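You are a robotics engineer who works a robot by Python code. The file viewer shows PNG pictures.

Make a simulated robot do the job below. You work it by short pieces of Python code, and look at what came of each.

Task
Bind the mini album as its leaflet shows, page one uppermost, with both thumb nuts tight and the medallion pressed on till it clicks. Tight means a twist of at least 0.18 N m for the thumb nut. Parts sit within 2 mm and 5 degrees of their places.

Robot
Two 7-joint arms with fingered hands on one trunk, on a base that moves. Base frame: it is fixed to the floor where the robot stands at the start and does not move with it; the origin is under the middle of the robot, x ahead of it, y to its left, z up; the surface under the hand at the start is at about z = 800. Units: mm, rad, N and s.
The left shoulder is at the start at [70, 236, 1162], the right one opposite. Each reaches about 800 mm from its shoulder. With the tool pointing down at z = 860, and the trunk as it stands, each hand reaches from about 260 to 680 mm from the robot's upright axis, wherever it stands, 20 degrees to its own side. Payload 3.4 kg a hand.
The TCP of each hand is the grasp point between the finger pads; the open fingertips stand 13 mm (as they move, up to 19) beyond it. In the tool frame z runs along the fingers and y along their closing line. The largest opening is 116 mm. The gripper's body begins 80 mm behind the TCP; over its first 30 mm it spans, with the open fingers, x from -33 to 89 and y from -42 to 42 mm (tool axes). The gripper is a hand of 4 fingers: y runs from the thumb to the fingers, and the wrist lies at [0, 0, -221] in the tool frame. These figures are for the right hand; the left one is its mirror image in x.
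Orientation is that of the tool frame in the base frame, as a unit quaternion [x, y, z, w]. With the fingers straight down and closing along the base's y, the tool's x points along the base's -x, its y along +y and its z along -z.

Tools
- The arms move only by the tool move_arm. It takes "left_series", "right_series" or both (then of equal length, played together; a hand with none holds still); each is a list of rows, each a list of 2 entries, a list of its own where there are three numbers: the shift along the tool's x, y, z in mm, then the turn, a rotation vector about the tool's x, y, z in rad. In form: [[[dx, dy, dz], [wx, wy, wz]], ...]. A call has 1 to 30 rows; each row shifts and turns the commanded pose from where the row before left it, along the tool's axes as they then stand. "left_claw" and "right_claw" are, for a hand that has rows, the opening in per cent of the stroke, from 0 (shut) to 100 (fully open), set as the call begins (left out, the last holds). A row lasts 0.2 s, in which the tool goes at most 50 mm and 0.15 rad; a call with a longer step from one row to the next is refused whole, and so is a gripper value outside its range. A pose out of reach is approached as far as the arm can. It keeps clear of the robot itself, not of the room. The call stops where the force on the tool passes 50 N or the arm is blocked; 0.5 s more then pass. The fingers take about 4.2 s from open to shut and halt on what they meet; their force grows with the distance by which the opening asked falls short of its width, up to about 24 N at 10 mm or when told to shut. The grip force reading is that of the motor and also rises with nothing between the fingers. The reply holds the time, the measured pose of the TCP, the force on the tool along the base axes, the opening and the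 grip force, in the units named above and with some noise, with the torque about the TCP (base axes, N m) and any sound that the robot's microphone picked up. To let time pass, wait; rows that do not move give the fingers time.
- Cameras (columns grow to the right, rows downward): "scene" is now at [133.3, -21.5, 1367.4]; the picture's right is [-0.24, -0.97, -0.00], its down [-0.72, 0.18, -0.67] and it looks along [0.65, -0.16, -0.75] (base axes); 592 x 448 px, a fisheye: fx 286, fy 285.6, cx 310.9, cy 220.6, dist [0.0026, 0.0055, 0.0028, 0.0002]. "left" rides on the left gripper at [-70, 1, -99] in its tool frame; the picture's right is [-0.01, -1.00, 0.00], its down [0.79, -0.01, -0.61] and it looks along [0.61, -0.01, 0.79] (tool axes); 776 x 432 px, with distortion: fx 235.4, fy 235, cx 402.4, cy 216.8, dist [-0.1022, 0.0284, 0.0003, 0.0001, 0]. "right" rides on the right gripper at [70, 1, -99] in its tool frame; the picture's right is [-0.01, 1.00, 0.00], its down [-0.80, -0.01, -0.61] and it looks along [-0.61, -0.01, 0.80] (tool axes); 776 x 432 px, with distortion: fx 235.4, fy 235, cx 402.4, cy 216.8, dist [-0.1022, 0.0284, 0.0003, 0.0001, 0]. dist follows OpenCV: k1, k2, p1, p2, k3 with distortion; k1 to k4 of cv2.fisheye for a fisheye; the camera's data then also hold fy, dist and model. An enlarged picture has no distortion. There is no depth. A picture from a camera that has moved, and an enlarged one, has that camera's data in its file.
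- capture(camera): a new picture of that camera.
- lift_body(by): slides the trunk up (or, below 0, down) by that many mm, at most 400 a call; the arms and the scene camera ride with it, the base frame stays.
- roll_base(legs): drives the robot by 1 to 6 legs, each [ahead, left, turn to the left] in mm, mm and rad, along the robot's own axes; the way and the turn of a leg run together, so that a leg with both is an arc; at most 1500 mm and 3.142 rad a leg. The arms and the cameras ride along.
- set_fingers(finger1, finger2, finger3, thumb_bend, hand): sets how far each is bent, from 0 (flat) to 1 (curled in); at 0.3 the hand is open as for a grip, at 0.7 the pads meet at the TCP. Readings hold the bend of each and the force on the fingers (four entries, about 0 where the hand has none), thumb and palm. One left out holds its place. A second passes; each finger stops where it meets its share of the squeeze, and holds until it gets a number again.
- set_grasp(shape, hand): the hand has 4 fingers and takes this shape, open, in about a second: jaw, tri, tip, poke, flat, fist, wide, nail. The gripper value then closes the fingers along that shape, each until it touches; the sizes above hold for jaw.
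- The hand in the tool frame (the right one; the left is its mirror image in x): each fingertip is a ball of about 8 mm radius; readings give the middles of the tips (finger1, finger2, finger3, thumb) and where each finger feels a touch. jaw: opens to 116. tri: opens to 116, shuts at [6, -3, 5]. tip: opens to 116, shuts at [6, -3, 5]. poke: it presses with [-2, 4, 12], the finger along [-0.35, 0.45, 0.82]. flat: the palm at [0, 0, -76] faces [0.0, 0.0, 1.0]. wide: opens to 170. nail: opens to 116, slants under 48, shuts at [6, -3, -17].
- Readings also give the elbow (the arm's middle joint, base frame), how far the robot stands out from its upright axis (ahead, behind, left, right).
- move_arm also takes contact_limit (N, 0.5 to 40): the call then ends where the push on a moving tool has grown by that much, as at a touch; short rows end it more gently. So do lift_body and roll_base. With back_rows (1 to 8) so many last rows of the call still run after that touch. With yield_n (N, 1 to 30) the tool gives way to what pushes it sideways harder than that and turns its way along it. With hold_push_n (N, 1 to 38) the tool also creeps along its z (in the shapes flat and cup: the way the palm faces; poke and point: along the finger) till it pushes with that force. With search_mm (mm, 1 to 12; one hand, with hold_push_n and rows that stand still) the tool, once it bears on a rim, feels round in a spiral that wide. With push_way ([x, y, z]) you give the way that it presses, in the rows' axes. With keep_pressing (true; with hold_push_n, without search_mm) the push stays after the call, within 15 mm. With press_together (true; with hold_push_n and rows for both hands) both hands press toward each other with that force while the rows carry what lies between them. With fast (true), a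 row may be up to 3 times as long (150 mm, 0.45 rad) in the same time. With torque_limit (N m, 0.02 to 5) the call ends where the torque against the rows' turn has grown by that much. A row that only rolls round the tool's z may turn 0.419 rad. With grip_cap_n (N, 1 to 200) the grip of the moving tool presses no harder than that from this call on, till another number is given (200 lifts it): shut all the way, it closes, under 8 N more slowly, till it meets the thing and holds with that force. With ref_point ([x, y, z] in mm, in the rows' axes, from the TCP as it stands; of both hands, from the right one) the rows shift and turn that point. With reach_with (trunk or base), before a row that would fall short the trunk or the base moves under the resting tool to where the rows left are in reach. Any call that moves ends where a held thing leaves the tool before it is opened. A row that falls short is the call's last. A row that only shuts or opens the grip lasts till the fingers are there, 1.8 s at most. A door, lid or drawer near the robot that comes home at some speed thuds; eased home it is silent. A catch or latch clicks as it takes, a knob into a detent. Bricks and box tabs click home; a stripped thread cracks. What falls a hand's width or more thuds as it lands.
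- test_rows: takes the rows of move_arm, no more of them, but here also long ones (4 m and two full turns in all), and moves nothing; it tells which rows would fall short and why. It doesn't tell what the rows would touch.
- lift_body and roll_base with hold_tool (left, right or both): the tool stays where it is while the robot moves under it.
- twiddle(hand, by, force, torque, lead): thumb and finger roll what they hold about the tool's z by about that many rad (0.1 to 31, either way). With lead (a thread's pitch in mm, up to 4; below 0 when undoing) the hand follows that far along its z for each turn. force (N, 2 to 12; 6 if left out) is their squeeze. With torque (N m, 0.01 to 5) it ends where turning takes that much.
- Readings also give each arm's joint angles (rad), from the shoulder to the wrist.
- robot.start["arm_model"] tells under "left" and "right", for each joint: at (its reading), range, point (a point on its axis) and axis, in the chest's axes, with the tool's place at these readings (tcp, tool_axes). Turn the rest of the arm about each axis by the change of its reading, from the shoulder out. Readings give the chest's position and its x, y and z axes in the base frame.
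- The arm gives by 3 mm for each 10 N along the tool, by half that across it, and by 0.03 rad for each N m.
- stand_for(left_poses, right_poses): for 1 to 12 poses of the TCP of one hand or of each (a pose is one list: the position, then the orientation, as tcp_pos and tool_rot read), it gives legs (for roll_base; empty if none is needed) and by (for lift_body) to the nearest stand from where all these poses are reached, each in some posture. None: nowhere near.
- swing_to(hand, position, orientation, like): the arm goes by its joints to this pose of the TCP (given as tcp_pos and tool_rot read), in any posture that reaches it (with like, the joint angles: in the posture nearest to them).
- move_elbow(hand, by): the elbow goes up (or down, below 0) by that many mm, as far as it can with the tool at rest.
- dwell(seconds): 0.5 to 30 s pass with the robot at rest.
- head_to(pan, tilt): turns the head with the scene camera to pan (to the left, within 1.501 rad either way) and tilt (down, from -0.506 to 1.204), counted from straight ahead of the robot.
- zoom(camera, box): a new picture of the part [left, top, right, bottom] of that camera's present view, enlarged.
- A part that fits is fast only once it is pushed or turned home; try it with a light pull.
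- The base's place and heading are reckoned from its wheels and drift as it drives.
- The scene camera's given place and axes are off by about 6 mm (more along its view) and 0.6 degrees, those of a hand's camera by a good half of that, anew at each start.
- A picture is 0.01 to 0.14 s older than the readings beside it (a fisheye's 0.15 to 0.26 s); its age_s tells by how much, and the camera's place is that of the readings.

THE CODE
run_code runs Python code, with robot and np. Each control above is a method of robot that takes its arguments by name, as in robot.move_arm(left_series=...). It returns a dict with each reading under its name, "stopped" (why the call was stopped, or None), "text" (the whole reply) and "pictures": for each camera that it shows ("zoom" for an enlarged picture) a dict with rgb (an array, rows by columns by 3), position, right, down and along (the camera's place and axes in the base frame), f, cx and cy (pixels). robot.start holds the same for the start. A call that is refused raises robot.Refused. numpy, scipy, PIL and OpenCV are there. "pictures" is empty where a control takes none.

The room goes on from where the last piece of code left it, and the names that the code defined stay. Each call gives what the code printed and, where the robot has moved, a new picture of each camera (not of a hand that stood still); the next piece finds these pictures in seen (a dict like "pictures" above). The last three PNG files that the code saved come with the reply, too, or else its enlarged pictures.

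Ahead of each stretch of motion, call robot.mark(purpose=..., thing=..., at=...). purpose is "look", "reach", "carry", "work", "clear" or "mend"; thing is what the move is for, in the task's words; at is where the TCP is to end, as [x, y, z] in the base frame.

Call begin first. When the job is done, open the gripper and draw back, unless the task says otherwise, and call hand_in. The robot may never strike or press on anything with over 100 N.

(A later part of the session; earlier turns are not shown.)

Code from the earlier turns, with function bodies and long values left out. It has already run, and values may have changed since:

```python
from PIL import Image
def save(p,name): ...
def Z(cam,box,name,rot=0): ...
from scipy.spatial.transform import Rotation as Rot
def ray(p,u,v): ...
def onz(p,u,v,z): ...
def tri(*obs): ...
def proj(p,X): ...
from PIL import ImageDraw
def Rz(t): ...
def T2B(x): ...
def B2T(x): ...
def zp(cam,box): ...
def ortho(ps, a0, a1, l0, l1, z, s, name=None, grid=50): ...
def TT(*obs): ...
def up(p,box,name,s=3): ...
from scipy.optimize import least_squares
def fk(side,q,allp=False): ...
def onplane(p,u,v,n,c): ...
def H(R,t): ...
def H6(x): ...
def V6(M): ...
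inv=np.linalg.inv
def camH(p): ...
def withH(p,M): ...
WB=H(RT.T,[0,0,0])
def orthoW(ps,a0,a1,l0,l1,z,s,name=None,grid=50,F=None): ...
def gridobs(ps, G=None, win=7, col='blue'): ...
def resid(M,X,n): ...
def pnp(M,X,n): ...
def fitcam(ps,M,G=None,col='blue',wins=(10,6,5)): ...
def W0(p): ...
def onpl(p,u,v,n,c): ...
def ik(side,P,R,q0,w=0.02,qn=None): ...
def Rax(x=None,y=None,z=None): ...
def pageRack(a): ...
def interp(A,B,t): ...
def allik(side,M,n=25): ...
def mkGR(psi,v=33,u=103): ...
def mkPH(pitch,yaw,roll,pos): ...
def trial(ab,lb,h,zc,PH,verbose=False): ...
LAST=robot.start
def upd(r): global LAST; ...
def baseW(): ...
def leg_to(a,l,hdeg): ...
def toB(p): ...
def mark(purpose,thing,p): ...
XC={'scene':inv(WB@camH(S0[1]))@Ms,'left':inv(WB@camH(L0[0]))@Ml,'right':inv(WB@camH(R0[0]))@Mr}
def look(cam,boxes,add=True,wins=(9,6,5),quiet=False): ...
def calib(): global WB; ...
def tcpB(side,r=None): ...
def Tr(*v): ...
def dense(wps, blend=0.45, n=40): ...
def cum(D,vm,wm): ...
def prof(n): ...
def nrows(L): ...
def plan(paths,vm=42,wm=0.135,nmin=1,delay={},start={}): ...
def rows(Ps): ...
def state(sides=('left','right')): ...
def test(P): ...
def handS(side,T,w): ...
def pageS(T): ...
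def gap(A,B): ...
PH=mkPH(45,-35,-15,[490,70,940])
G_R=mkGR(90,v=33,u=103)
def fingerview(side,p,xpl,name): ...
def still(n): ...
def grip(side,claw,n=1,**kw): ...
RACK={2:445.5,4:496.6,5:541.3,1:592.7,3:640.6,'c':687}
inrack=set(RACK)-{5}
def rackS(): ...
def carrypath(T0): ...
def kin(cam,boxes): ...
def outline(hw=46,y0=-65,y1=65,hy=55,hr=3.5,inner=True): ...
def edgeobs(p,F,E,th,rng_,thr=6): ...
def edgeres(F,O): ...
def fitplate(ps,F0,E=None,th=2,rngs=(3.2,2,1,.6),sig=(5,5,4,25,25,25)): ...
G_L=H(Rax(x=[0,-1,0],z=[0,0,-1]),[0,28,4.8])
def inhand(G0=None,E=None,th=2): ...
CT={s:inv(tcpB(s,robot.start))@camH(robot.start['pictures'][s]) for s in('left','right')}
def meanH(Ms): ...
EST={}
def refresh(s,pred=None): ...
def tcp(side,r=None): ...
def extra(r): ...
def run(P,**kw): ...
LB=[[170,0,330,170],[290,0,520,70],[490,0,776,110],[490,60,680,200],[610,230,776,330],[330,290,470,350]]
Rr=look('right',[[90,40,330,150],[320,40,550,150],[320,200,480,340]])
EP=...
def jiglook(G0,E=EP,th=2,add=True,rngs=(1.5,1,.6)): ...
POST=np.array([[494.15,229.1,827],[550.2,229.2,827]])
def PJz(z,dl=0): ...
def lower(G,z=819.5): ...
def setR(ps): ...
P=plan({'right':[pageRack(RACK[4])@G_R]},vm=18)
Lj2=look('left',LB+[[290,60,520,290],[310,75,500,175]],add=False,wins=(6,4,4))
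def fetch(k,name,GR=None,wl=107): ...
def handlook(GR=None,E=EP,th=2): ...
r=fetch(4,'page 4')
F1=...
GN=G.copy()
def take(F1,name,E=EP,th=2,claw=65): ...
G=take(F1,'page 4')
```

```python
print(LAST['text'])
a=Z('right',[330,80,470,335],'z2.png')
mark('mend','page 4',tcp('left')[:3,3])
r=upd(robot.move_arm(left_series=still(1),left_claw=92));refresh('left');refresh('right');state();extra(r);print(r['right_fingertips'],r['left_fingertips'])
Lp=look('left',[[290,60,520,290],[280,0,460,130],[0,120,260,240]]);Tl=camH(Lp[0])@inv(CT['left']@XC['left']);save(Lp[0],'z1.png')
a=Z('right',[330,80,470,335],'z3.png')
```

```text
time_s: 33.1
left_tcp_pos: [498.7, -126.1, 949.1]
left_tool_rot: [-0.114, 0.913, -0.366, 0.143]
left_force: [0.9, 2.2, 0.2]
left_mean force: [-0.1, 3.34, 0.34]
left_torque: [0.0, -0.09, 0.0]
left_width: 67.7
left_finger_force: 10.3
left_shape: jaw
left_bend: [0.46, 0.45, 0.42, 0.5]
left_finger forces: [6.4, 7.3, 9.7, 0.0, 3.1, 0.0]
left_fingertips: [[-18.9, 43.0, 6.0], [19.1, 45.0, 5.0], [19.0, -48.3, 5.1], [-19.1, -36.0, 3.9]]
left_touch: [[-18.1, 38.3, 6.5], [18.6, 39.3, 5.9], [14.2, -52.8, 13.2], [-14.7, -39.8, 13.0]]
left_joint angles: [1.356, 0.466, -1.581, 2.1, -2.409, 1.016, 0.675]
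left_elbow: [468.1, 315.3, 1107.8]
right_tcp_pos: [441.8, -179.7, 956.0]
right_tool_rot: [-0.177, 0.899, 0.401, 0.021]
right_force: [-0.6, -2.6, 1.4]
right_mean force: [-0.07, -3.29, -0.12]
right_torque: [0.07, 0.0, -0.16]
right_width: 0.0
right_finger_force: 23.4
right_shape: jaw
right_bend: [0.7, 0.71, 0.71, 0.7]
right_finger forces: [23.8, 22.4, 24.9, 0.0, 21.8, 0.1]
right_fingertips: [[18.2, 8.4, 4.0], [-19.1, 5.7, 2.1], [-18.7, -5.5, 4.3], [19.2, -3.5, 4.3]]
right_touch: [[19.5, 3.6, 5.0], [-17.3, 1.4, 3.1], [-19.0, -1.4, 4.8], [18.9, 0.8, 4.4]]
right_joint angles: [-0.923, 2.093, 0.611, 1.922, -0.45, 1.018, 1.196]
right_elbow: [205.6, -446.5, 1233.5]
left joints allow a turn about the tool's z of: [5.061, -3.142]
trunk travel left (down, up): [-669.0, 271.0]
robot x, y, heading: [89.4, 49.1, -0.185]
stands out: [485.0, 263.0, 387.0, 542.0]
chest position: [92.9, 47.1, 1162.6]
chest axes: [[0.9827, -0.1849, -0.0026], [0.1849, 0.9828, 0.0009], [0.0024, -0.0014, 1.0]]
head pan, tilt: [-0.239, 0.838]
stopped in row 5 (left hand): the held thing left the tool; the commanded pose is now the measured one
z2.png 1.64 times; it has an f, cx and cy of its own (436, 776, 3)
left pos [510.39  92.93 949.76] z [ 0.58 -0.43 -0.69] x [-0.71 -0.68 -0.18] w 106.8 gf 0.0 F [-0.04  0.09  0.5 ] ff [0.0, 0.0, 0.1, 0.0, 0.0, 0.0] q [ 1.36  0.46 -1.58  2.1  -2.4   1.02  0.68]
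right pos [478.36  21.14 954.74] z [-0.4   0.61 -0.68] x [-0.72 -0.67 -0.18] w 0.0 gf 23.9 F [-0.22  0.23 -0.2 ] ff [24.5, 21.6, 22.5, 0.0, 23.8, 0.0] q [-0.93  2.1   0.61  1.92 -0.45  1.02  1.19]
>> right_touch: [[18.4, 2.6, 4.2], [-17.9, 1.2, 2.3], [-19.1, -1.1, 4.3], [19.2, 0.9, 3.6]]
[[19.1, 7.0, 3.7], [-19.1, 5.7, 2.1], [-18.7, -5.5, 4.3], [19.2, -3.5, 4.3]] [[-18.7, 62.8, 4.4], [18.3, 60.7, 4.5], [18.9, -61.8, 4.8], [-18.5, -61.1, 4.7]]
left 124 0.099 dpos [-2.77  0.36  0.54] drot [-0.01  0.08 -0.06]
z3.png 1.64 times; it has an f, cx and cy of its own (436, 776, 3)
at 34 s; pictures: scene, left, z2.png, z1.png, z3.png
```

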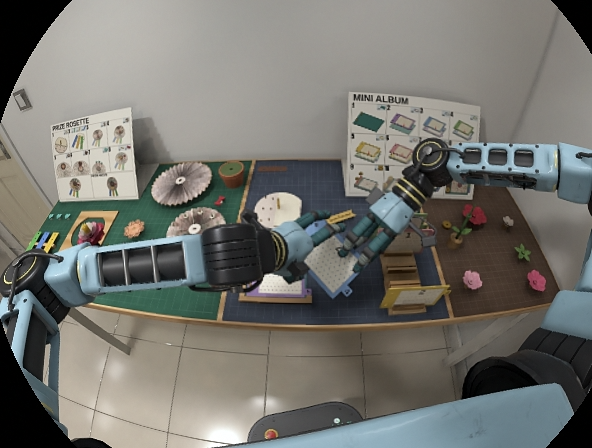

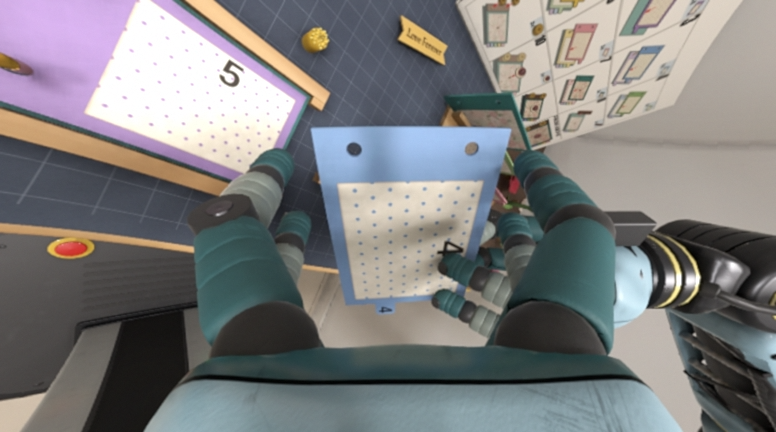

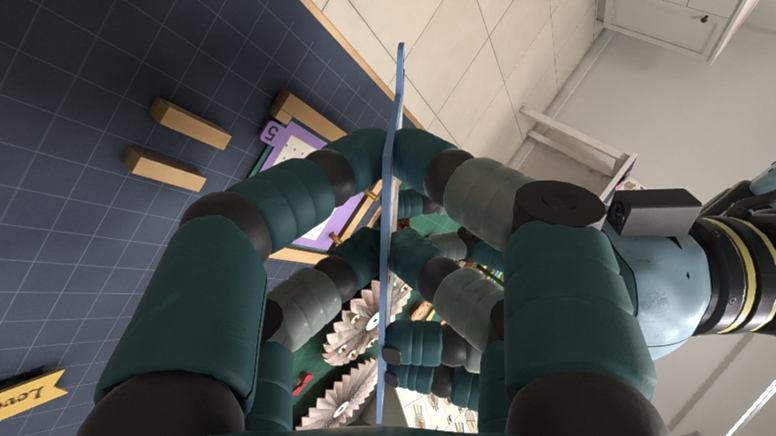

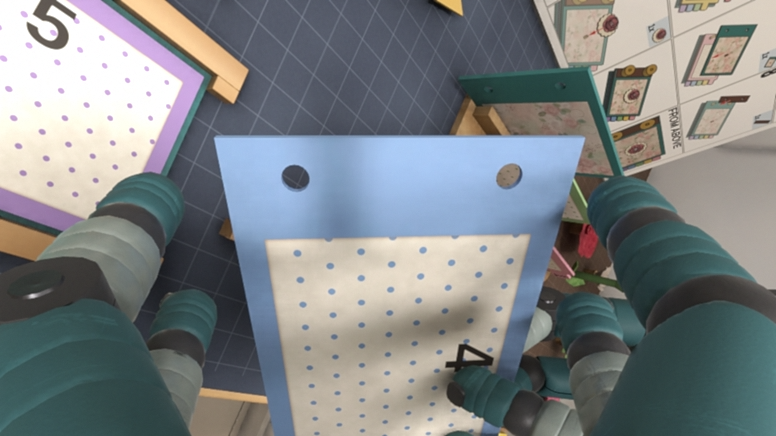

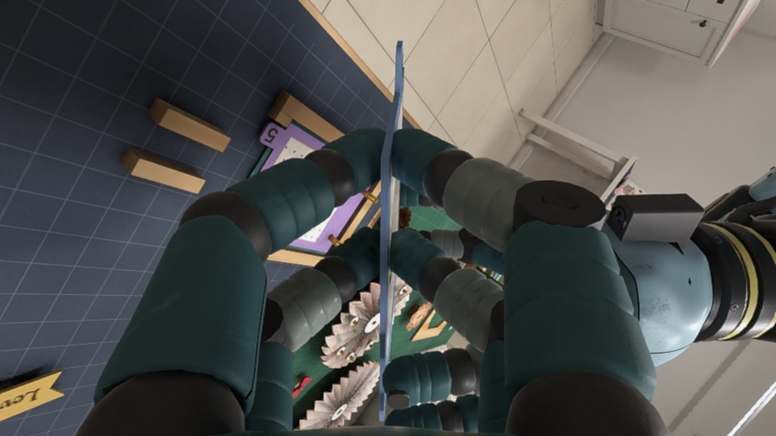

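```python
def fitpts(p,F0,X,uv):
    X=np.array(X,float);sc=np.array([1,1,1,.01,.01,.01])
    def f(x):
        F=F0@H6(x*sc);return np.r_[(proj(p,X@F[:3,:3].T+F[:3,3])-uv).ravel(),x*.05]
    return F0@H6(least_squares(f,np.zeros(6)).x*sc)
EST['left']=inv(WB)@Tl
F=fitpts(Lp[0],Tl@inv(GN),[[-28,55,1],[28,55,1],[-38,37.75,1],[38,37.75,1],[-46,65,1],[46,65,1]],np.array([(295.5,177.5),(509.5,176),(266,240.5),(529,235),(215,138),(584,139)]))
F=fitplate(Lp[:1],F,EP,rngs=(3,2,1,.6));print(V6(inv(Tl)@F@GN)*[1,1,1,57.3,57.3,57.3])
orthoW(Lp[:1],-60,60,-45,80,1,4,'z1.png',grid=10,F=F)
```

```text
plate fit n 261 inl 238 med 0.061 d [-0.04  0.36  0.6  -0.08 -0.43  0.27]
[ 0.91 -4.77  3.18 -5.19  2.18  1.58]
at 34 s; pictures: z1.png
```

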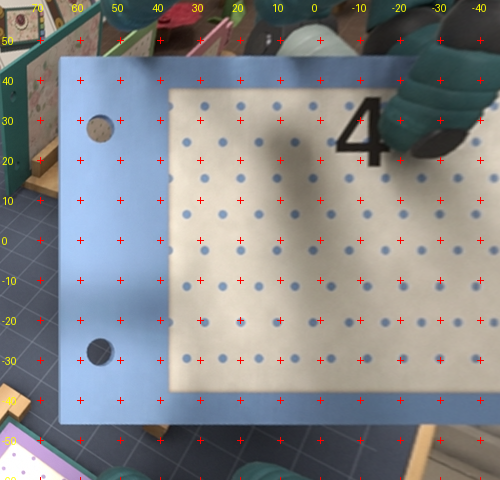

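```python
GN=GN@Tr(0,0,2.5)
def take(F1,name,E=EP,th=2,claw=65,purpose='reach',release=True,vm=18):
    Tg=F1@GN@Tr(0,0,0.4);mark(purpose,name,Tg[:3,3])
    run(plan({'left':[Tg]},vm=vm,wm=.06))
    Lp=kin('left',[[290,60,520,290]]);Tl=camH(Lp[0])@inv(CT['left']@XC['left']);F=fitplate(Lp,Tl@inv(GN),E,th,rngs=(2,1,.6))
    d=V6(inv(Tl)@F@GN);print('rest',d*[1,1,1,57.3,57.3,57.3])
    if np.abs(d[:3]).max()>4: print('NOT CLOSED');return
    first=[[[0,round(d[1],2),round(d[2],2)],[0,0,0]]] if abs(d[1])>1.5 or abs(d[2])>1 else still(1)
    r=upd(robot.move_arm(left_series=first+still(6),left_claw=claw,grip_cap_n=7));print(r['left_width'],r['left_finger forces'],r.get('left_touch'),r['left_fingertips'])
    t=np.array(r.get('left_touch') or [[0,0,99]],float)
    if len(t)<4 or t[:,2].max()>6.5 or t[:,2].min()<-2 or not release: print('NOT RELEASED');return
    return letgo(name,E,th)
def letgo(name,E=EP,th=2):
    mark('clear',name,(tcp('right')@Tr(0,0,-40))[:3,3])
    r=upd(robot.move_arm(right_series=still(1),right_claw=17));refresh('left',tcp('left'));refresh('right',tcp('right'));state();print(r.get('left_touch'))
    Lp=kin('left',[[290,60,520,290]]);Tl=camH(Lp[0])@inv(CT['left']@XC['left']);F=fitplate(Lp,Tl@inv(GN),E,th,rngs=(2,1,.6));save(Lp[0],'z1.png')
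    return inv(F)@Tl
G=take(F,'page 4',purpose='mend',release=False,vm=6)
a=Z('right',[350,190,470,330],'z2.png')
```

```text
left 4 rows; err [ 0.14  0.46 -0.26 -0.03 -0.05  0.11]
left pos [513.08  87.59 949.26] z [ 0.52 -0.4  -0.76] x [-0.75 -0.64 -0.17] w 106.8 gf 0.1 F [ 0.57 -0.51  0.1 ] ff [0.0, 0.0, 0.0, 0.0, 0.0, 0.0] q [ 1.41  0.4  -1.57  2.01 -2.24  1.06  0.58]
>> right_touch: [[19.1, 2.9, 4.1], [-17.7, 1.3, 3.3], [-19.0, -1.1, 4.0], [19.5, 1.4, 3.6]]
plate fit n 254 inl 231 med 0.055 d [ 0.52  0.47 -0.61  0.    0.1   0.08]
rest [-0.48 -0.48  0.61 -0.1  -0.   -0.08]
90.2 [4.7, 4.7, 4.3, 0.0, 5.2, 0.0] [[-19.1, 45.2, 4.0], [18.3, 45.9, 4.8], [19.1, -47.1, 4.4], [-18.2, -46.1, 4.1]] [[-18.8, 51.3, 5.5], [18.9, 52.3, 5.0], [18.9, -51.8, 6.0], [-19.6, -51.3, 4.7]]
NOT RELEASED
z2.png 3.03 times; it has an f, cx and cy of its own (436, 776, 3)
at 38 s; pictures: scene, left, z2.png
```

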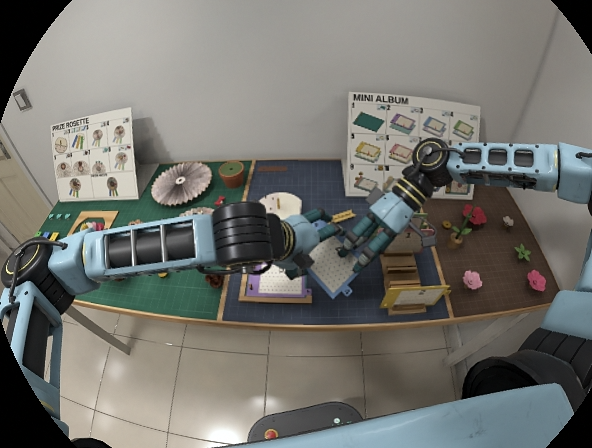

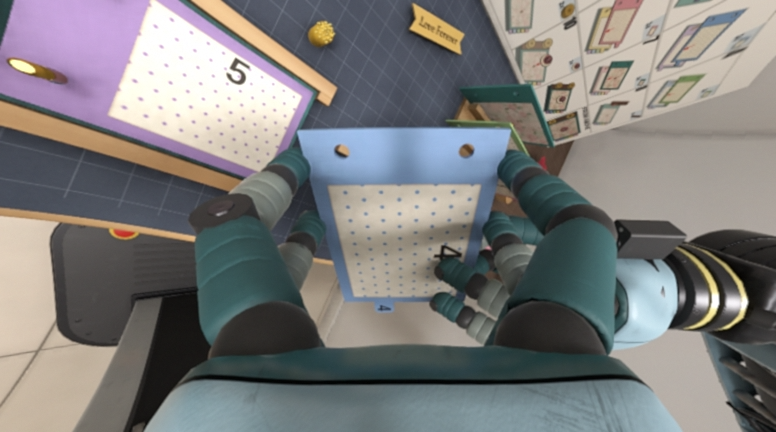

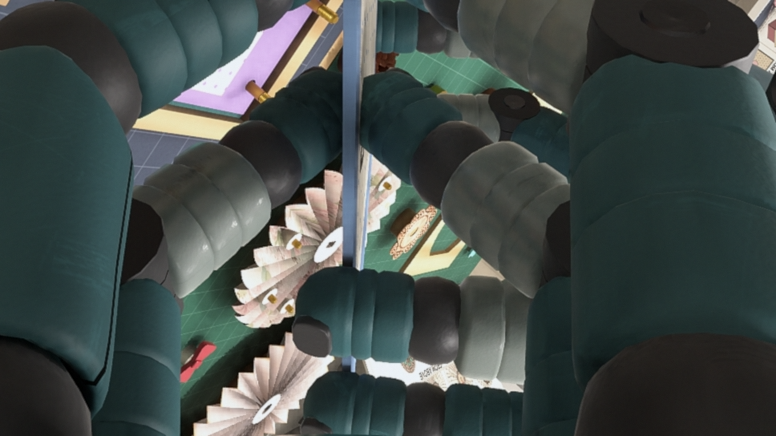

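```python
def deliver(G,name,nxt,z=832.5,E=EP,th=2,rpath=None):
    Tq=tcp('right')
    if rpath is None:
        hov=Tr(0,0,42)@pageRack(RACK[nxt])@G_R;rpath=[Tq@Tr(0,0,-60),Tr(0,20,45)@hov,hov]
    P=plan({'right':rpath,'left':[PJz(z+48)@G,PJz(z)@G]},vm=36,delay={'left':3})
    Gi=inv(G)
    g=np.array([[gap(pageS(a@Gi),handS('right',b,20)),gap(handS('right',b,20),rackS())] for a,b in zip(P['left'],P['right'])]).min(0);print('gaps',g)
    if g.min()<3: print('NOT RUN');return
    mark('carry',name,(PJz(821)@G)[:3,3]);run(P)
    F,G,ps=jiglook(G,E,th);save(ps[-1],'z1.png');return G
G=letgo('page 4')
if np.abs(V6(inv(GN)@G)[:3]).max()<2.5: G=deliver(G,'page 4',3)
```

```text
left pos [512.9   87.81 949.18] z [ 0.52 -0.4  -0.76] x [-0.75 -0.64 -0.17] w 90.3 gf 6.8 F [-0.55 -0.7  -0.5 ] ff [4.8, 4.6, 4.4, 0.0, 5.2, 0.0] q [ 1.41  0.4  -1.57  2.01 -2.24  1.06  0.58]
right pos [478.41  21.11 954.77] z [-0.4   0.61 -0.68] x [-0.72 -0.67 -0.18] w 22.1 gf 0.1 F [0.14 0.4  0.8 ] ff [0.0, 0.1, 0.0, 0.1, 0.0, 0.0] q [-0.93  2.1   0.61  1.92 -0.45  1.02  1.19]
[[-19.7, 46.2, 4.0], [17.5, 45.9, 3.9], [19.3, -46.0, 3.3], [-18.4, -46.1, 4.0]]
plate fit n 261 inl 236 med 0.061 d [ 0.29  0.25 -0.99  0.46 -0.1   0.28]
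gaps [ 7.39 18.43]
right 15 rows; err [-0.15  0.38 -0.15  0.06  0.1   0.01]
left 15 rows; err [-0.06 -0.25  0.71  0.05  0.11  0.1 ]
right pos [ 640.22 -156.15  929.65] z [ 0. -0. -1.] x [-0. -1.  0.] w 19.0 gf 0.0 F [-0.5  -0.12 -0.2 ] ff [0.0, 0.1, 0.0, 0.0, 0.1, 0.1] q [-0.84  2.24  0.5   1.59 -1.12  1.15  0.6 ]
left pos [524.02 202.89 835.45] z [ 0.   -0.02 -1.  ] x [-0.01 -1.    0.02] w 90.3 gf 6.8 F [-0.31 -0.04 -0.4 ] ff [4.7, 4.6, 4.4, 0.0, 5.1, 0.0] q [ 1.3   0.26 -1.55  1.43 -1.81  1.46  0.91]
>> left_touch: [[-18.9, 46.1, 4.2], [17.2, 45.4, 3.9], [19.4, -46.5, 4.0], [-17.6, -45.6, 3.6]]
left 140 0.059 dpos [ 1.11  0.04 -0.23] drot [ 0.06 -0.03  0.03]
plate fit n 268 inl 228 med 0.072 d [ 0.04 -0.05 -0.05 -0.   -0.01  0.01]
page [524.13 174.34 830.66  -0.14  -0.06  -0.13] hole err [2.11 0.31 3.5  2.06 0.08 3.56]
at 42 s; pictures: scene, right, left, z1.png
```

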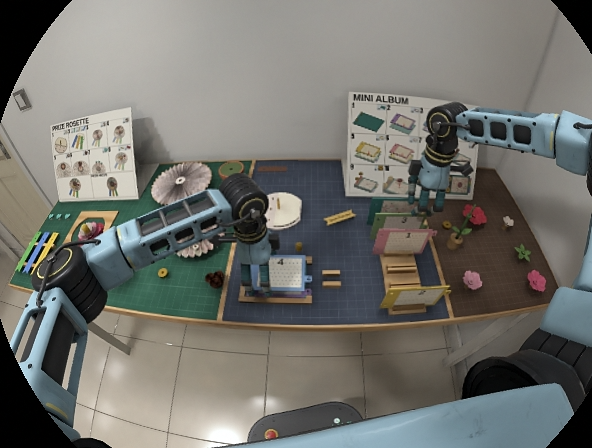

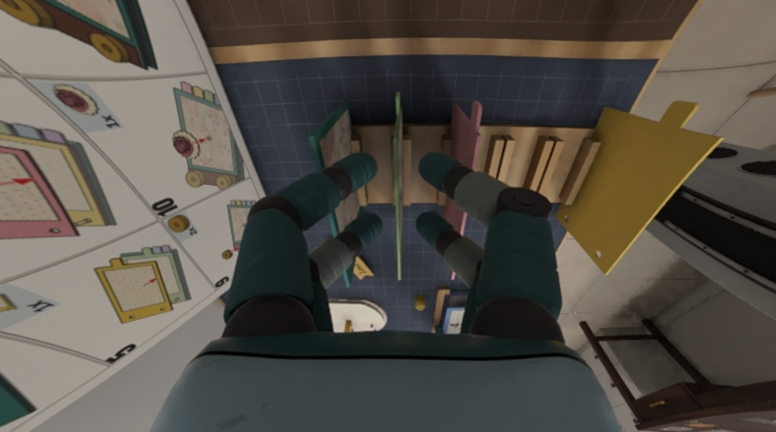

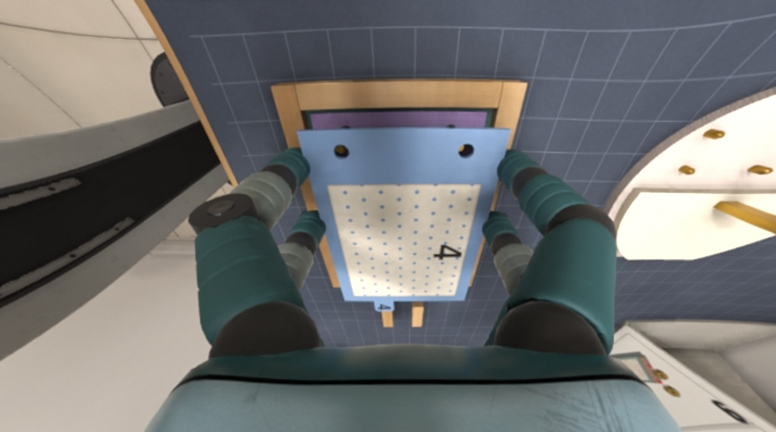

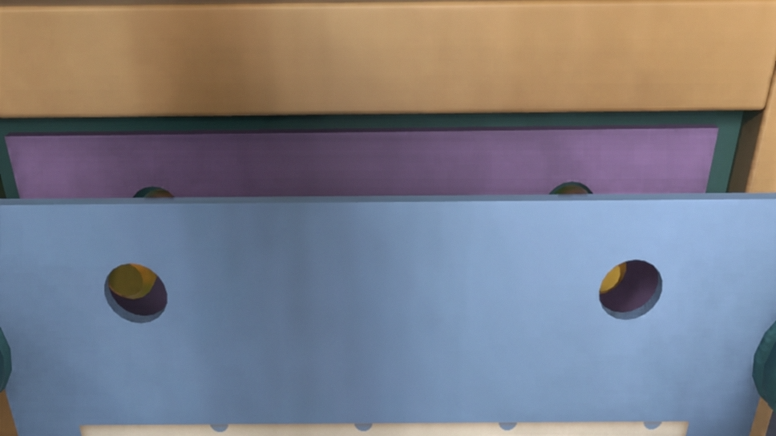

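```python
def overlay(p,name):
    im=Image.fromarray(np.asarray(p['rgb']).astype(np.uint8));d=ImageDraw.Draw(im)
    t=np.linspace(0,2*np.pi,16,endpoint=False)
    for c in POST:
        for u,v in proj(p,c+2.1*np.c_[np.cos(t),np.sin(t),0*t]): d.ellipse([u-.7,v-.7,u+.7,v+.7],fill=(255,0,0))
    im.save(name)
def herr(G): return np.abs((np.array([[-28,55,0,1],[28,55,0,1]])@(tcp('left')@inv(G)).T)[:,:2]-POST[:,:2]).max()
def thread(G,E=EP,th=2,z=821):
    for i in range(3):
        if herr(G)<1.0: break
        run({'left':[tcp('left'),PJz(829+th/2)@G]});F,G,ps=jiglook(G,E,th,add=False);overlay(ps[-1],'z1.png')
    if herr(G)>=1.0: print('NOT LOWERED');return G
    lower(G,z);F,G,ps=jiglook(G,E,th,add=False);overlay(ps[-1],'z2.png');return G
G=thread(G)
```

```text
left 1 rows; err [ 0.12  0.33  0.42  0.04  0.09 -0.13]
left pos [523.41 202.77 833.29] z [ 0.   -0.02 -1.  ] x [-0.01 -1.    0.02] w 90.3 gf 7.1 F [-0.38  0.81 -0.2 ] ff [4.7, 4.7, 4.4, 0.0, 5.1, 0.1] q [ 1.3   0.26 -1.55  1.43 -1.82  1.46  0.92]
>> left_touch: [[-18.7, 45.7, 3.5], [18.0, 46.5, 3.5], [19.3, -46.6, 3.7], [-17.6, -46.5, 3.8]]
left 140 0.058 dpos [0.78 0.09 0.39] drot [ 0.1  -0.05 -0.01]
plate fit n 270 inl 230 med 0.069 d [ 0.    0.01 -0.   -0.01  0.02 -0.  ]
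page [522.93 173.92 829.86  -0.08  -0.03   0.36] hole err [ 0.44 -0.36  2.77  0.38 -0.11  2.8 ]
left 5 rows; err [ 0.79  1.19 -3.   -0.03  0.14 -0.21]
left pos [522.53 202.16 827.72] z [ 0.   -0.02 -1.  ] x [-0.01 -1.    0.02] w 90.3 gf 6.6 F [ 0.47  0.88 -0.4 ] ff [4.7, 4.8, 4.3, 0.0, 5.2, 0.1] q [ 1.29  0.26 -1.56  1.42 -1.82  1.45  0.92]
>> left_touch: [[-18.9, 46.6, 4.1], [17.8, 46.4, 3.7], [19.0, -45.6, 3.8], [-18.5, -46.7, 4.1]]
left 124 0.047 dpos [ 1.13 -0.68 -1.33] drot [ 0.01  0.11 -0.03]
plate fit n 267 inl 218 med 0.073 d [-0.03  0.11  0.    0.21 -0.01 -0.03]
page [522.46 173.57 822.37   0.12   0.02   0.34] hole err [-0.01 -0.7  -4.51 -0.07 -0.46 -4.53]
at 44 s; pictures: scene, left, z1.png, z2.png
```

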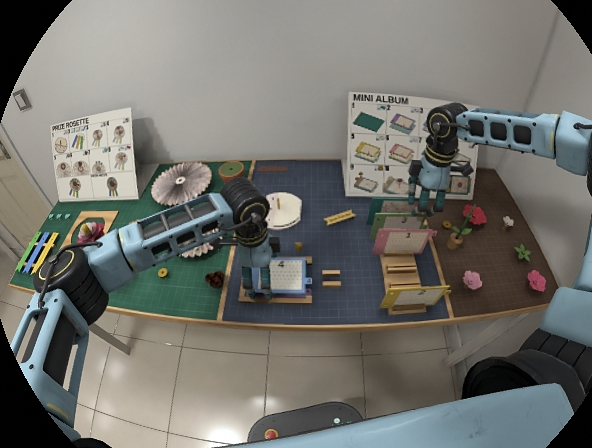

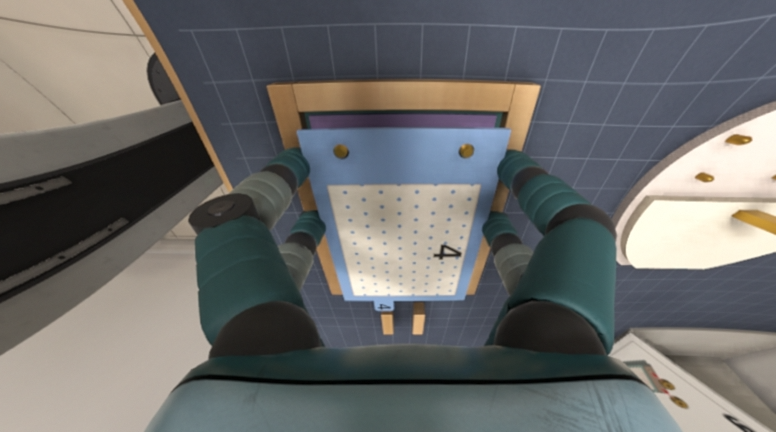

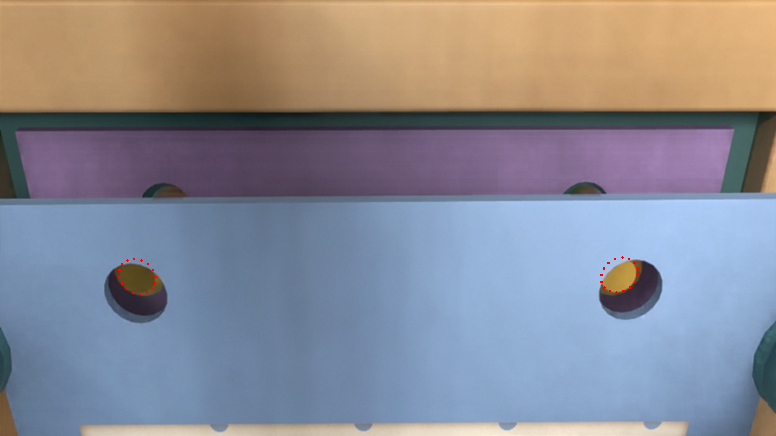

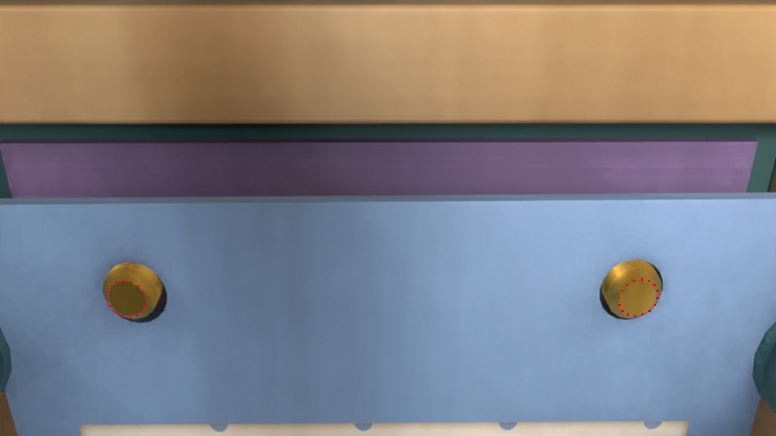

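```python
RB=[[90,40,330,150],[320,40,550,150],[320,200,480,340],[480,40,740,150],[290,80,520,300]]
def racklook(a0,a1,z=899.5):
    Rr=look('right',RB);setR(Rr);orthoW(Rr[-1:],a0,a1,-205,-35,z,5,'z3.png',grid=10);state(['right']);return Rr
Rr=racklook(580,700);orthoW(Rr[-1:],660,700,-205,-35,903.5,5,'z2.png',grid=10)
```

```text
right 172 0.085 dpos [ 0.12 -0.3  -0.91] drot [ 0.01 -0.04 -0.  ]
right pos [ 639.62 -155.95  929.31] z [ 0. -0. -1.] x [-0. -1.  0.] w 19.0 gf 0.2 F [-0.27 -0.13 -0.7 ] ff [0.0, 0.0, 0.1, 0.0, 0.0, 0.0] q [-0.84  2.24  0.5   1.59 -1.12  1.15  0.61]
at 44 s; pictures: z3.png, z2.png
```

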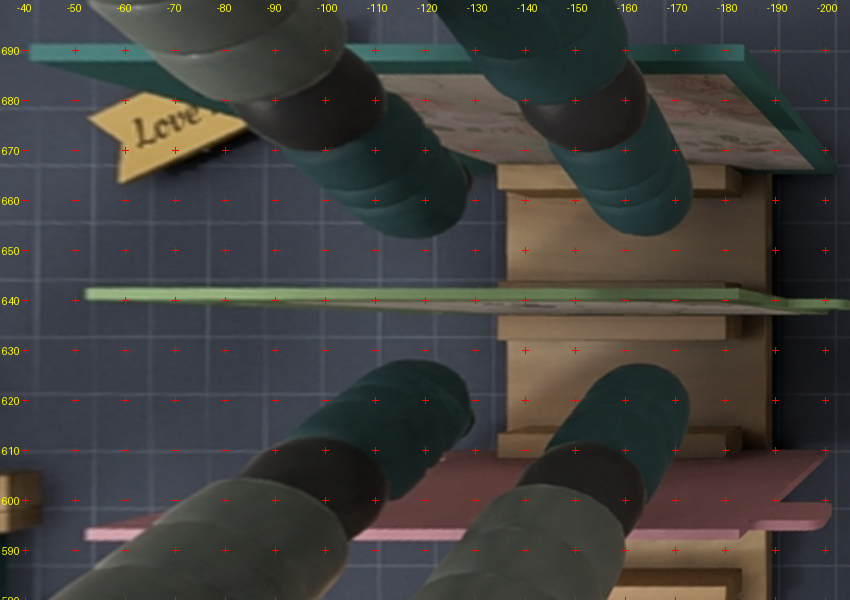

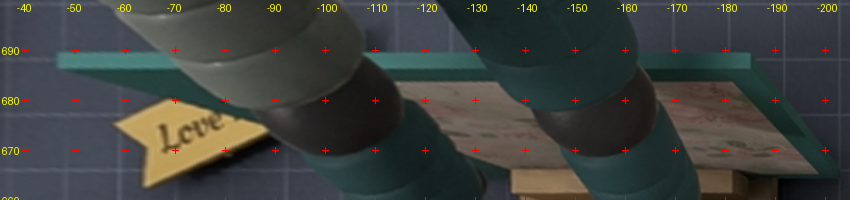

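```python
def drop(name,k,zexp,E=EP,th=2,GR=None,dz=0,a=None,claw=13,lclaw=92):
    mark('clear',name,tcp('left')[:3,3])
    P=plan({'right':[pageRack(RACK[k] if a is None else a)@(G_R if GR is None else GR)]},vm=18);Tl=tcp('left');P['left']=[Tl]+[Tr(0,0,dz)@Tl]*(len(P['right'])-1)
    r=run(P,left_claw=lclaw,right_claw=claw)
    ps=look('left',LB+[[290,60,520,290],[310,75,500,175]],add=False,wins=(6,4,4));EST['left']=inv(WB)@camH(ps[0])@inv(CT['left']@XC['left'])
    Fd=fitplate(ps[-2:-1],PJz(zexp),E,th,rngs=(2,1,.6));overlay(ps[-1],'z1.png')
drop('page 4',3,806,dz=-1,a=640.3)
```

```text
right 5 rows; err [ 0.46 -0.66 -0.49 -0.06 -0.08  0.02]
left 5 rows; err [-0.3   0.34 -0.76  0.02  0.04  0.01]
right pos [ 640.96 -156.76  887.99] z [-0.  0. -1.] x [-0. -1. -0.] w 14.8 gf 0.1 F [ 0.03 -0.76  0.  ] ff [0.0, 0.0, 0.0, 0.1, 0.0, 0.0] q [-0.94  2.25  0.49  1.57 -1.12  1.05  0.59]
left pos [523.48 202.53 825.79] z [ 0.   -0.02 -1.  ] x [-0.01 -1.    0.02] w 108.8 gf 0.0 F [-0.14 -0.18 -0.1 ] ff [0.0, 0.0, 0.0, 0.0, 0.0, 0.1] q [ 1.29  0.26 -1.56  1.42 -1.83  1.45  0.92]
left 125 0.049 dpos [ 0.26 -0.18 -0.94] drot [0.05 0.02 0.01]
plate fit n 311 inl 242 med 0.117 d [ 0.29  0.15  0.09  0.2  -0.14  0.02]
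at 45 s; pictures: scene, right, left, z1.png
```

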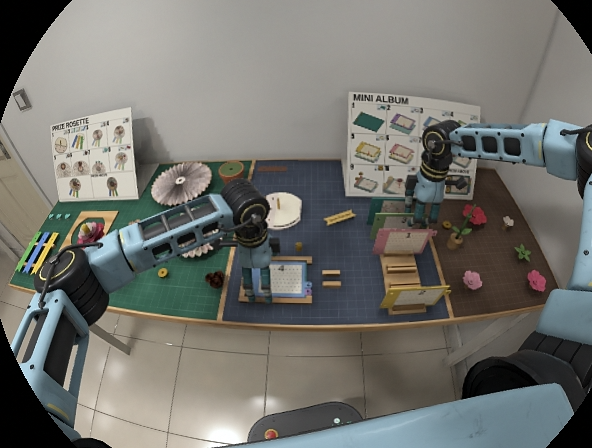

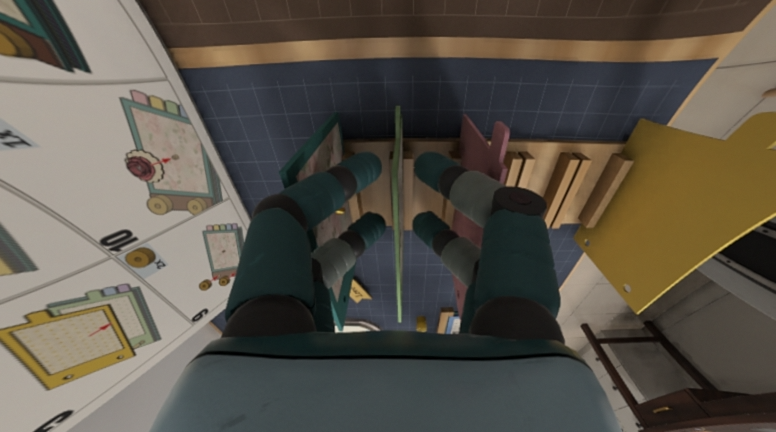

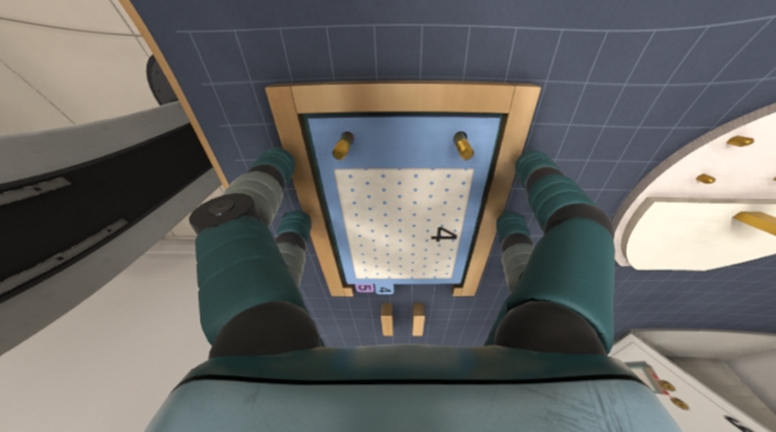

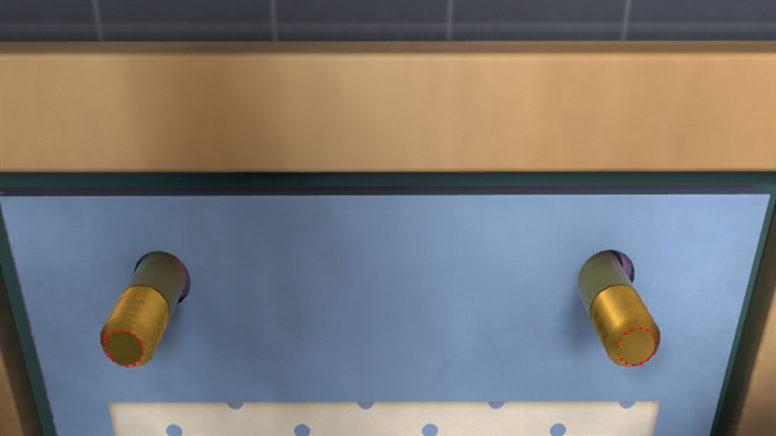

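```python
def handS(side,T,w):
    m=1 if side=='right' else -1;S=[];yt=w/2+8;yp=np.interp(yt,[8,17,54,66],[41,44,53,55]);zp_=np.interp(yt,[8,17,66],[-37,-40,-47])
    for sx in(-19,19):
        for sy in(-1,1):
            for t in np.linspace(0,1,7): S.append([sx,sy*(yt*(1-t)+yp*t),5*(1-t)+zp_*t,8.5+3.5*t])
            for t in(.33,.66,1): S.append([sx,sy*(yp*(1-t)+27*t),zp_*(1-t)-85*t,12])
    S+=[[0,0,-105,44],[0,0,-140,46],[0,0,-180,42],[0,0,-221,48],[m*76,0,-106,18],[m*50,0,-115,12]]
    S=np.array(S,float);S[:,:3]=S[:,:3]@T[:3,:3].T+T[:3,3];return S
def rackS(): return np.vstack([pageS(Tr(0,0,6 if k=='c' else 0)@pageRack(RACK[k])) for k in inrack]+[np.array([[622,-287.5,z,6.] for z in range(830,952,8)])]+([np.array([[680,-117,856,5.]])] if 'c' in inrack else []))
def fetch(k,name,GR=None,wl=107):
    GR=G_R if GR is None else GR
    inrack.discard(k);T0=tcp('right');Tl=tcp('left')
    LW=PH@H(Rot.from_rotvec([0,-0.02,0]).as_matrix(),[0,0,0])@G_L@Tr(-3,0,-42)
    for h1,l2,h2 in((50,70,95),(60,70,125),(80,70,135),(95,70,150),(110,70,165)):
        Pr=plan({'right':[Tr(0,5,h1)@T0,Tr(0,l2,h2)@T0,PH@GR]},vm=36,delay={'right':6})['right']
        Pl=plan({'left':[Tr(0,0,70)@Tl,LW]},vm=36,nmin=len(Pr)-6)['left'];Pl=Pl+[Pl[-1]]*(len(Pr)-len(Pl))
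        Gi=inv(GR);gg=np.array([[gap(pageS(b@Gi),rackS()),gap(handS('right',b,2),rackS()),gap(pageS(b@Gi),handS('left',a,wl)),gap(handS('right',b,2),handS('left',a,wl))] for a,b in zip(Pl,Pr)]);g=gg[8:].min(0)
        print('gaps',h2,g)
        if g[0]>14 and g.min()>6: break
    else: print('NOT RUN');return
    mark('carry',name,(PH@GR)[:3,3]);return run({'left':Pl,'right':Pr},right_claw=0)
r=fetch(3,'page 3')
if r: F1=handlook()
```

```text
gaps 95 [ 7.38 27.75 34.65 11.99]
gaps 125 [18.27 26.91 34.65 11.99]
left 20 rows; err [ 2.82  0.89 -1.06 -0.1  -0.07  0.25]
right 20 rows; err [-0.23  0.39 -0.14 -0.03  0.05 -0.02]
left pos [481.37 109.86 977.72] z [ 0.59 -0.42 -0.69] x [-0.71 -0.68 -0.19] w 108.9 gf 0.0 F [-0.29 -1.02  0.  ] ff [0.0, 0.1, 0.0, 0.0, 0.1, 0.0] q [ 1.42  0.54 -1.55  2.24 -2.35  1.09  0.72]
right pos [476.8   24.23 956.  ] z [-0.41  0.6  -0.68] x [-0.7  -0.69 -0.18] w 0.0 gf 23.9 F [-0.21  0.68 -1.6 ] ff [24.2, 20.4, 20.6, 0.0, 24.2, 0.0] q [-0.91  2.13  0.59  1.92 -0.42  1.02  1.16]
>> right_touch: [[18.7, 2.4, 4.0], [-18.8, 1.0, 3.4], [-19.3, -1.2, 4.2], [18.9, 0.1, 3.7]]
left 124 0.085 dpos [0.11 0.2  1.  ] drot [-0.17  0.12 -0.02]
plate fit n 264 inl 242 med 0.082 d [ 0.33  2.   -0.13 -0.58 -0.64  0.43]
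at 50 s; pictures: scene, right, left, z1.png
```

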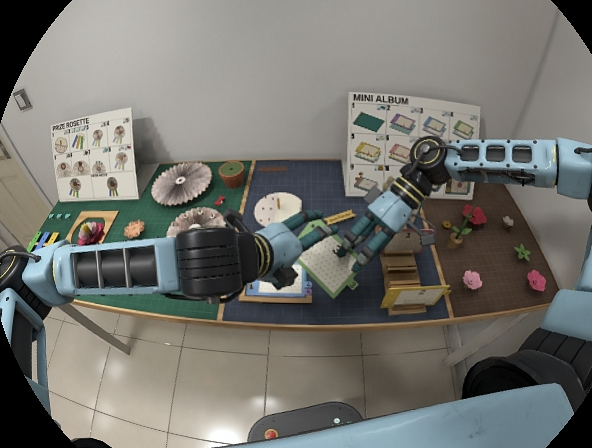

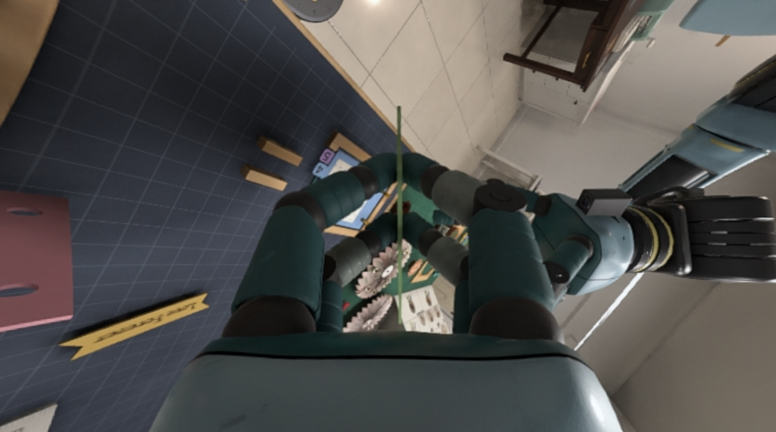

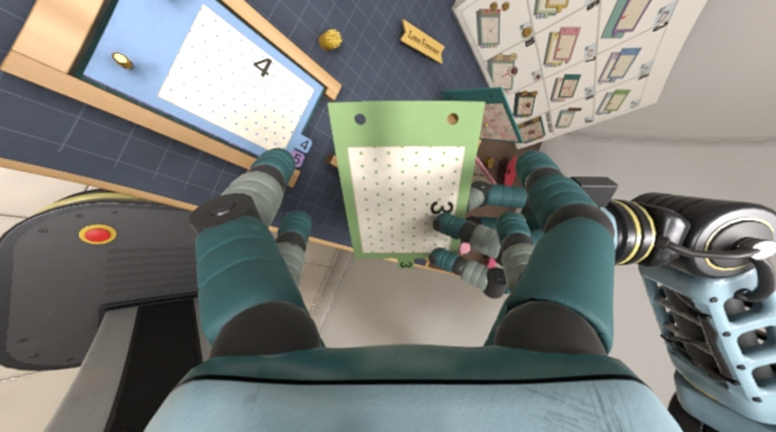

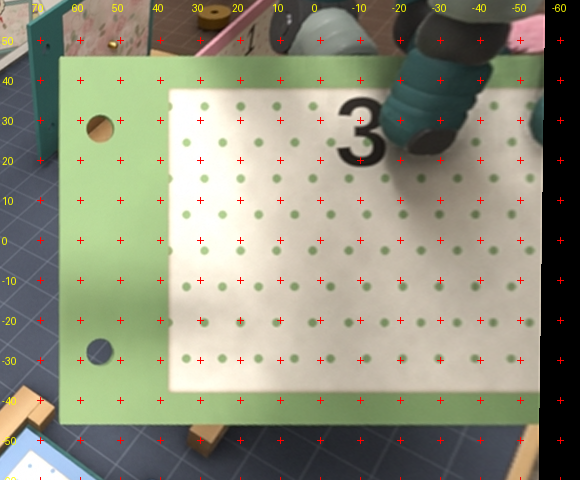

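```python
G=take(F1,'page 3')
hov=Tr(0,0,42)@pageRack(RACK[2])@G_R
test(plan({'right':[tcp('right')@Tr(0,0,-60),Tr(0,20,45)@hov,hov,pageRack(RACK[2])@G_R]},vm=36))
```

```text
left 5 rows; err [-0.05  0.78 -0.41  0.01  0.06 -0.01]
left pos [510.72  91.95 948.5 ] z [ 0.57 -0.43 -0.7 ] x [-0.71 -0.68 -0.17] w 108.9 gf 0.0 F [ 0.23  0.44 -0.3 ] ff [0.0, 0.1, 0.0, 0.0, 0.0, 0.1] q [ 1.37  0.45 -1.59  2.08 -2.39  1.01  0.68]
>> right_touch: [[19.5, 1.5, 3.8], [-19.4, 1.7, 3.7], [-19.5, -0.8, 4.6], [19.3, 0.7, 3.8]]
plate fit n 257 inl 237 med 0.072 d [ 1.05  0.17 -0.34  0.13 -0.13 -0.01]
rest [-0.18 -1.04  0.28  0.13 -0.13  0.01]
90.0 [5.3, 5.0, 5.0, 0.0, 6.0, 0.0] [[-19.1, 45.6, 3.1], [18.4, 46.2, 2.8], [18.5, -46.3, 2.9], [-17.5, -46.2, 3.1]] [[-19.9, 51.1, 5.0], [19.0, 50.8, 5.2], [18.8, -52.2, 6.2], [-18.8, -51.1, 5.0]]
left pos [510.44  92.22 948.3 ] z [ 0.57 -0.43 -0.7 ] x [-0.71 -0.68 -0.17] w 90.0 gf 7.3 F [-1.04 -0.38 -0.5 ] ff [5.4, 4.9, 4.6, 0.0, 5.8, 0.1] q [ 1.37  0.45 -1.59  2.08 -2.39  1.01  0.68]
right pos [476.52  24.44 956.36] z [-0.41  0.6  -0.68] x [-0.7  -0.69 -0.18] w 20.3 gf 0.1 F [ 0.29  1.02 -1.1 ] ff [0.0, 0.0, 0.0, 0.0, 0.0, 0.0] q [-0.91  2.13  0.59  1.92 -0.42  1.02  1.17]
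[[-19.2, 46.1, 3.4], [17.1, 45.8, 2.3], [18.9, -45.8, 3.3], [-18.3, -45.8, 2.9]]
plate fit n 262 inl 234 med 0.068 d [ 0.44  0.1  -0.1   0.57 -0.05  0.22]
every row is in reach
right fingertips at the last pose, as now bent (base frame): [[312.0, -337.0, 882.0], [328.0, -303.0, 882.0], [360.0, -318.0, 883.0], [344.0, -353.0, 883.0]]
at 55 s; pictures: scene, right, left, z1.png
```

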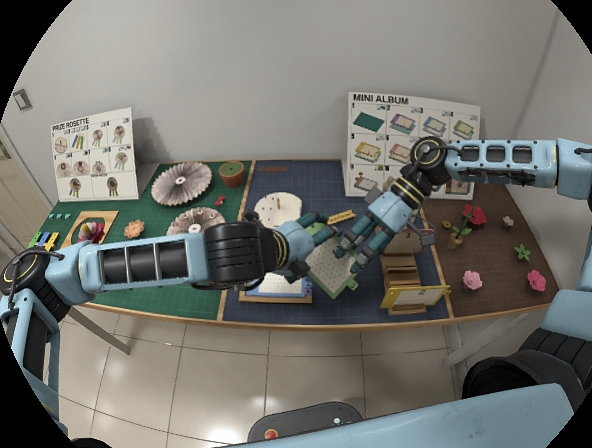

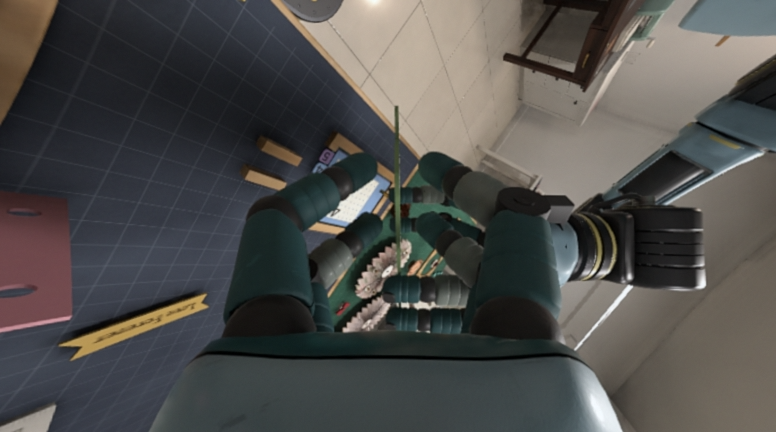

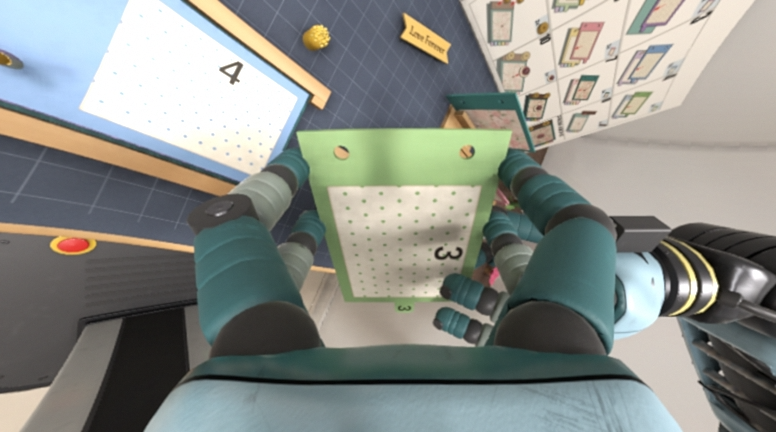

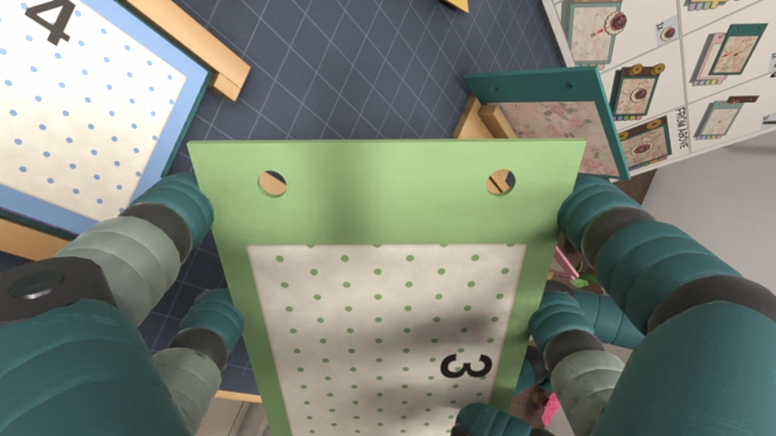

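```python
EST['left']=inv(WB)@Tr(1.2,0,0)@tcp('left')
G=deliver(G,'page 3',2)
G=thread(G,z=821)
```

```text
gaps [ 8.   21.31]
right 15 rows; err [ 0.58 -0.31  0.62  0.15 -0.03 -0.11]
left 15 rows; err [ 1.13 -0.04  0.67 -0.06 -0.09 -0.01]
right pos [ 445.81 -156.88  928.88] z [ 0.  0. -1.] x [ 0. -1. -0.] w 20.3 gf 0.1 F [ 0.53 -0.42  0.  ] ff [0.0, 0.1, 0.0, 0.0, 0.1, 0.0] q [-0.36  1.24  0.41  2.44 -1.76  1.81  0.97]
left pos [523.62 201.85 834.56] z [ 0.   -0.02 -1.  ] x [-0.01 -1.    0.02] w 90.0 gf 6.6 F [-0.26  0.32  0.  ] ff [5.4, 4.9, 4.5, 0.0, 5.8, 0.0] q [ 1.3   0.25 -1.56  1.42 -1.81  1.46  0.92]
>> left_touch: [[-18.8, 45.7, 2.3], [18.4, 46.7, 3.0], [19.3, -45.6, 2.6], [-18.5, -45.9, 3.0]]
left 141 0.053 dpos [1.   0.35 0.22] drot [ 0.11 -0.11  0.1 ]
plate fit n 263 inl 225 med 0.065 d [ 0.02 -0.05 -0.07  0.02  0.02 -0.03]
page [523.3  172.31 830.41   0.32   0.13   0.05] hole err [ 1.11 -1.81  3.78  1.06 -1.86  3.65]
left 1 rows; err [-0.25  0.41  0.16 -0.05  0.1   0.02]
left pos [523.14 203.3  832.62] z [ 0.   -0.02 -1.  ] x [-0.01 -1.    0.02] w 90.0 gf 7.1 F [0.05 0.36 0.5 ] ff [5.4, 4.9, 4.6, 0.1, 5.8, 0.0] q [ 1.3   0.26 -1.56  1.43 -1.81  1.46  0.91]
>> left_touch: [[-18.7, 46.3, 2.6], [18.2, 46.0, 3.1], [19.6, -45.7, 2.9], [-18.1, -45.1, 3.1]]
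left 135 0.055 dpos [0.77 0.49 0.32] drot [ 0.08 -0.06 -0.03]
plate fit n 260 inl 193 med 0.097 d [ 0.03 -0.58 -0.    0.07  0.05 -0.03]
page [522.68 173.94 829.54  -0.02   0.14  -0.01] hole err [ 0.54 -0.16  2.59  0.49 -0.27  2.45]
left 5 rows; err [ 0.27  1.05 -0.73  0.11  0.04  0.04]
left pos [522.45 203.39 824.48] z [ 0.01 -0.02 -1.  ] x [-0.01 -1.    0.02] w 90.0 gf 6.5 F [-0.61 -1.28  0.7 ] ff [5.4, 5.0, 4.5, 0.0, 5.8, 0.1] q [ 1.29  0.27 -1.57  1.43 -1.83  1.44  0.92]
>> left_touch: [[-18.4, 45.8, 2.4], [17.8, 45.7, 3.4], [19.3, -45.9, 2.8], [-17.5, -46.2, 3.2]]
left 118 0.049 dpos [-0.12  1.34  0.35] drot [0.07 0.03 0.12]
plate fit n 253 inl 199 med 0.089 d [ 0.03 -0.11 -0.06  0.22  0.15 -0.  ]
page [521.43 174.36 822.03   0.19  -0.1   -0.01] hole err [-0.7   0.27 -4.84 -0.75  0.15 -4.74]
at 61 s; pictures: scene, right, left, z1.png, z2.png
```

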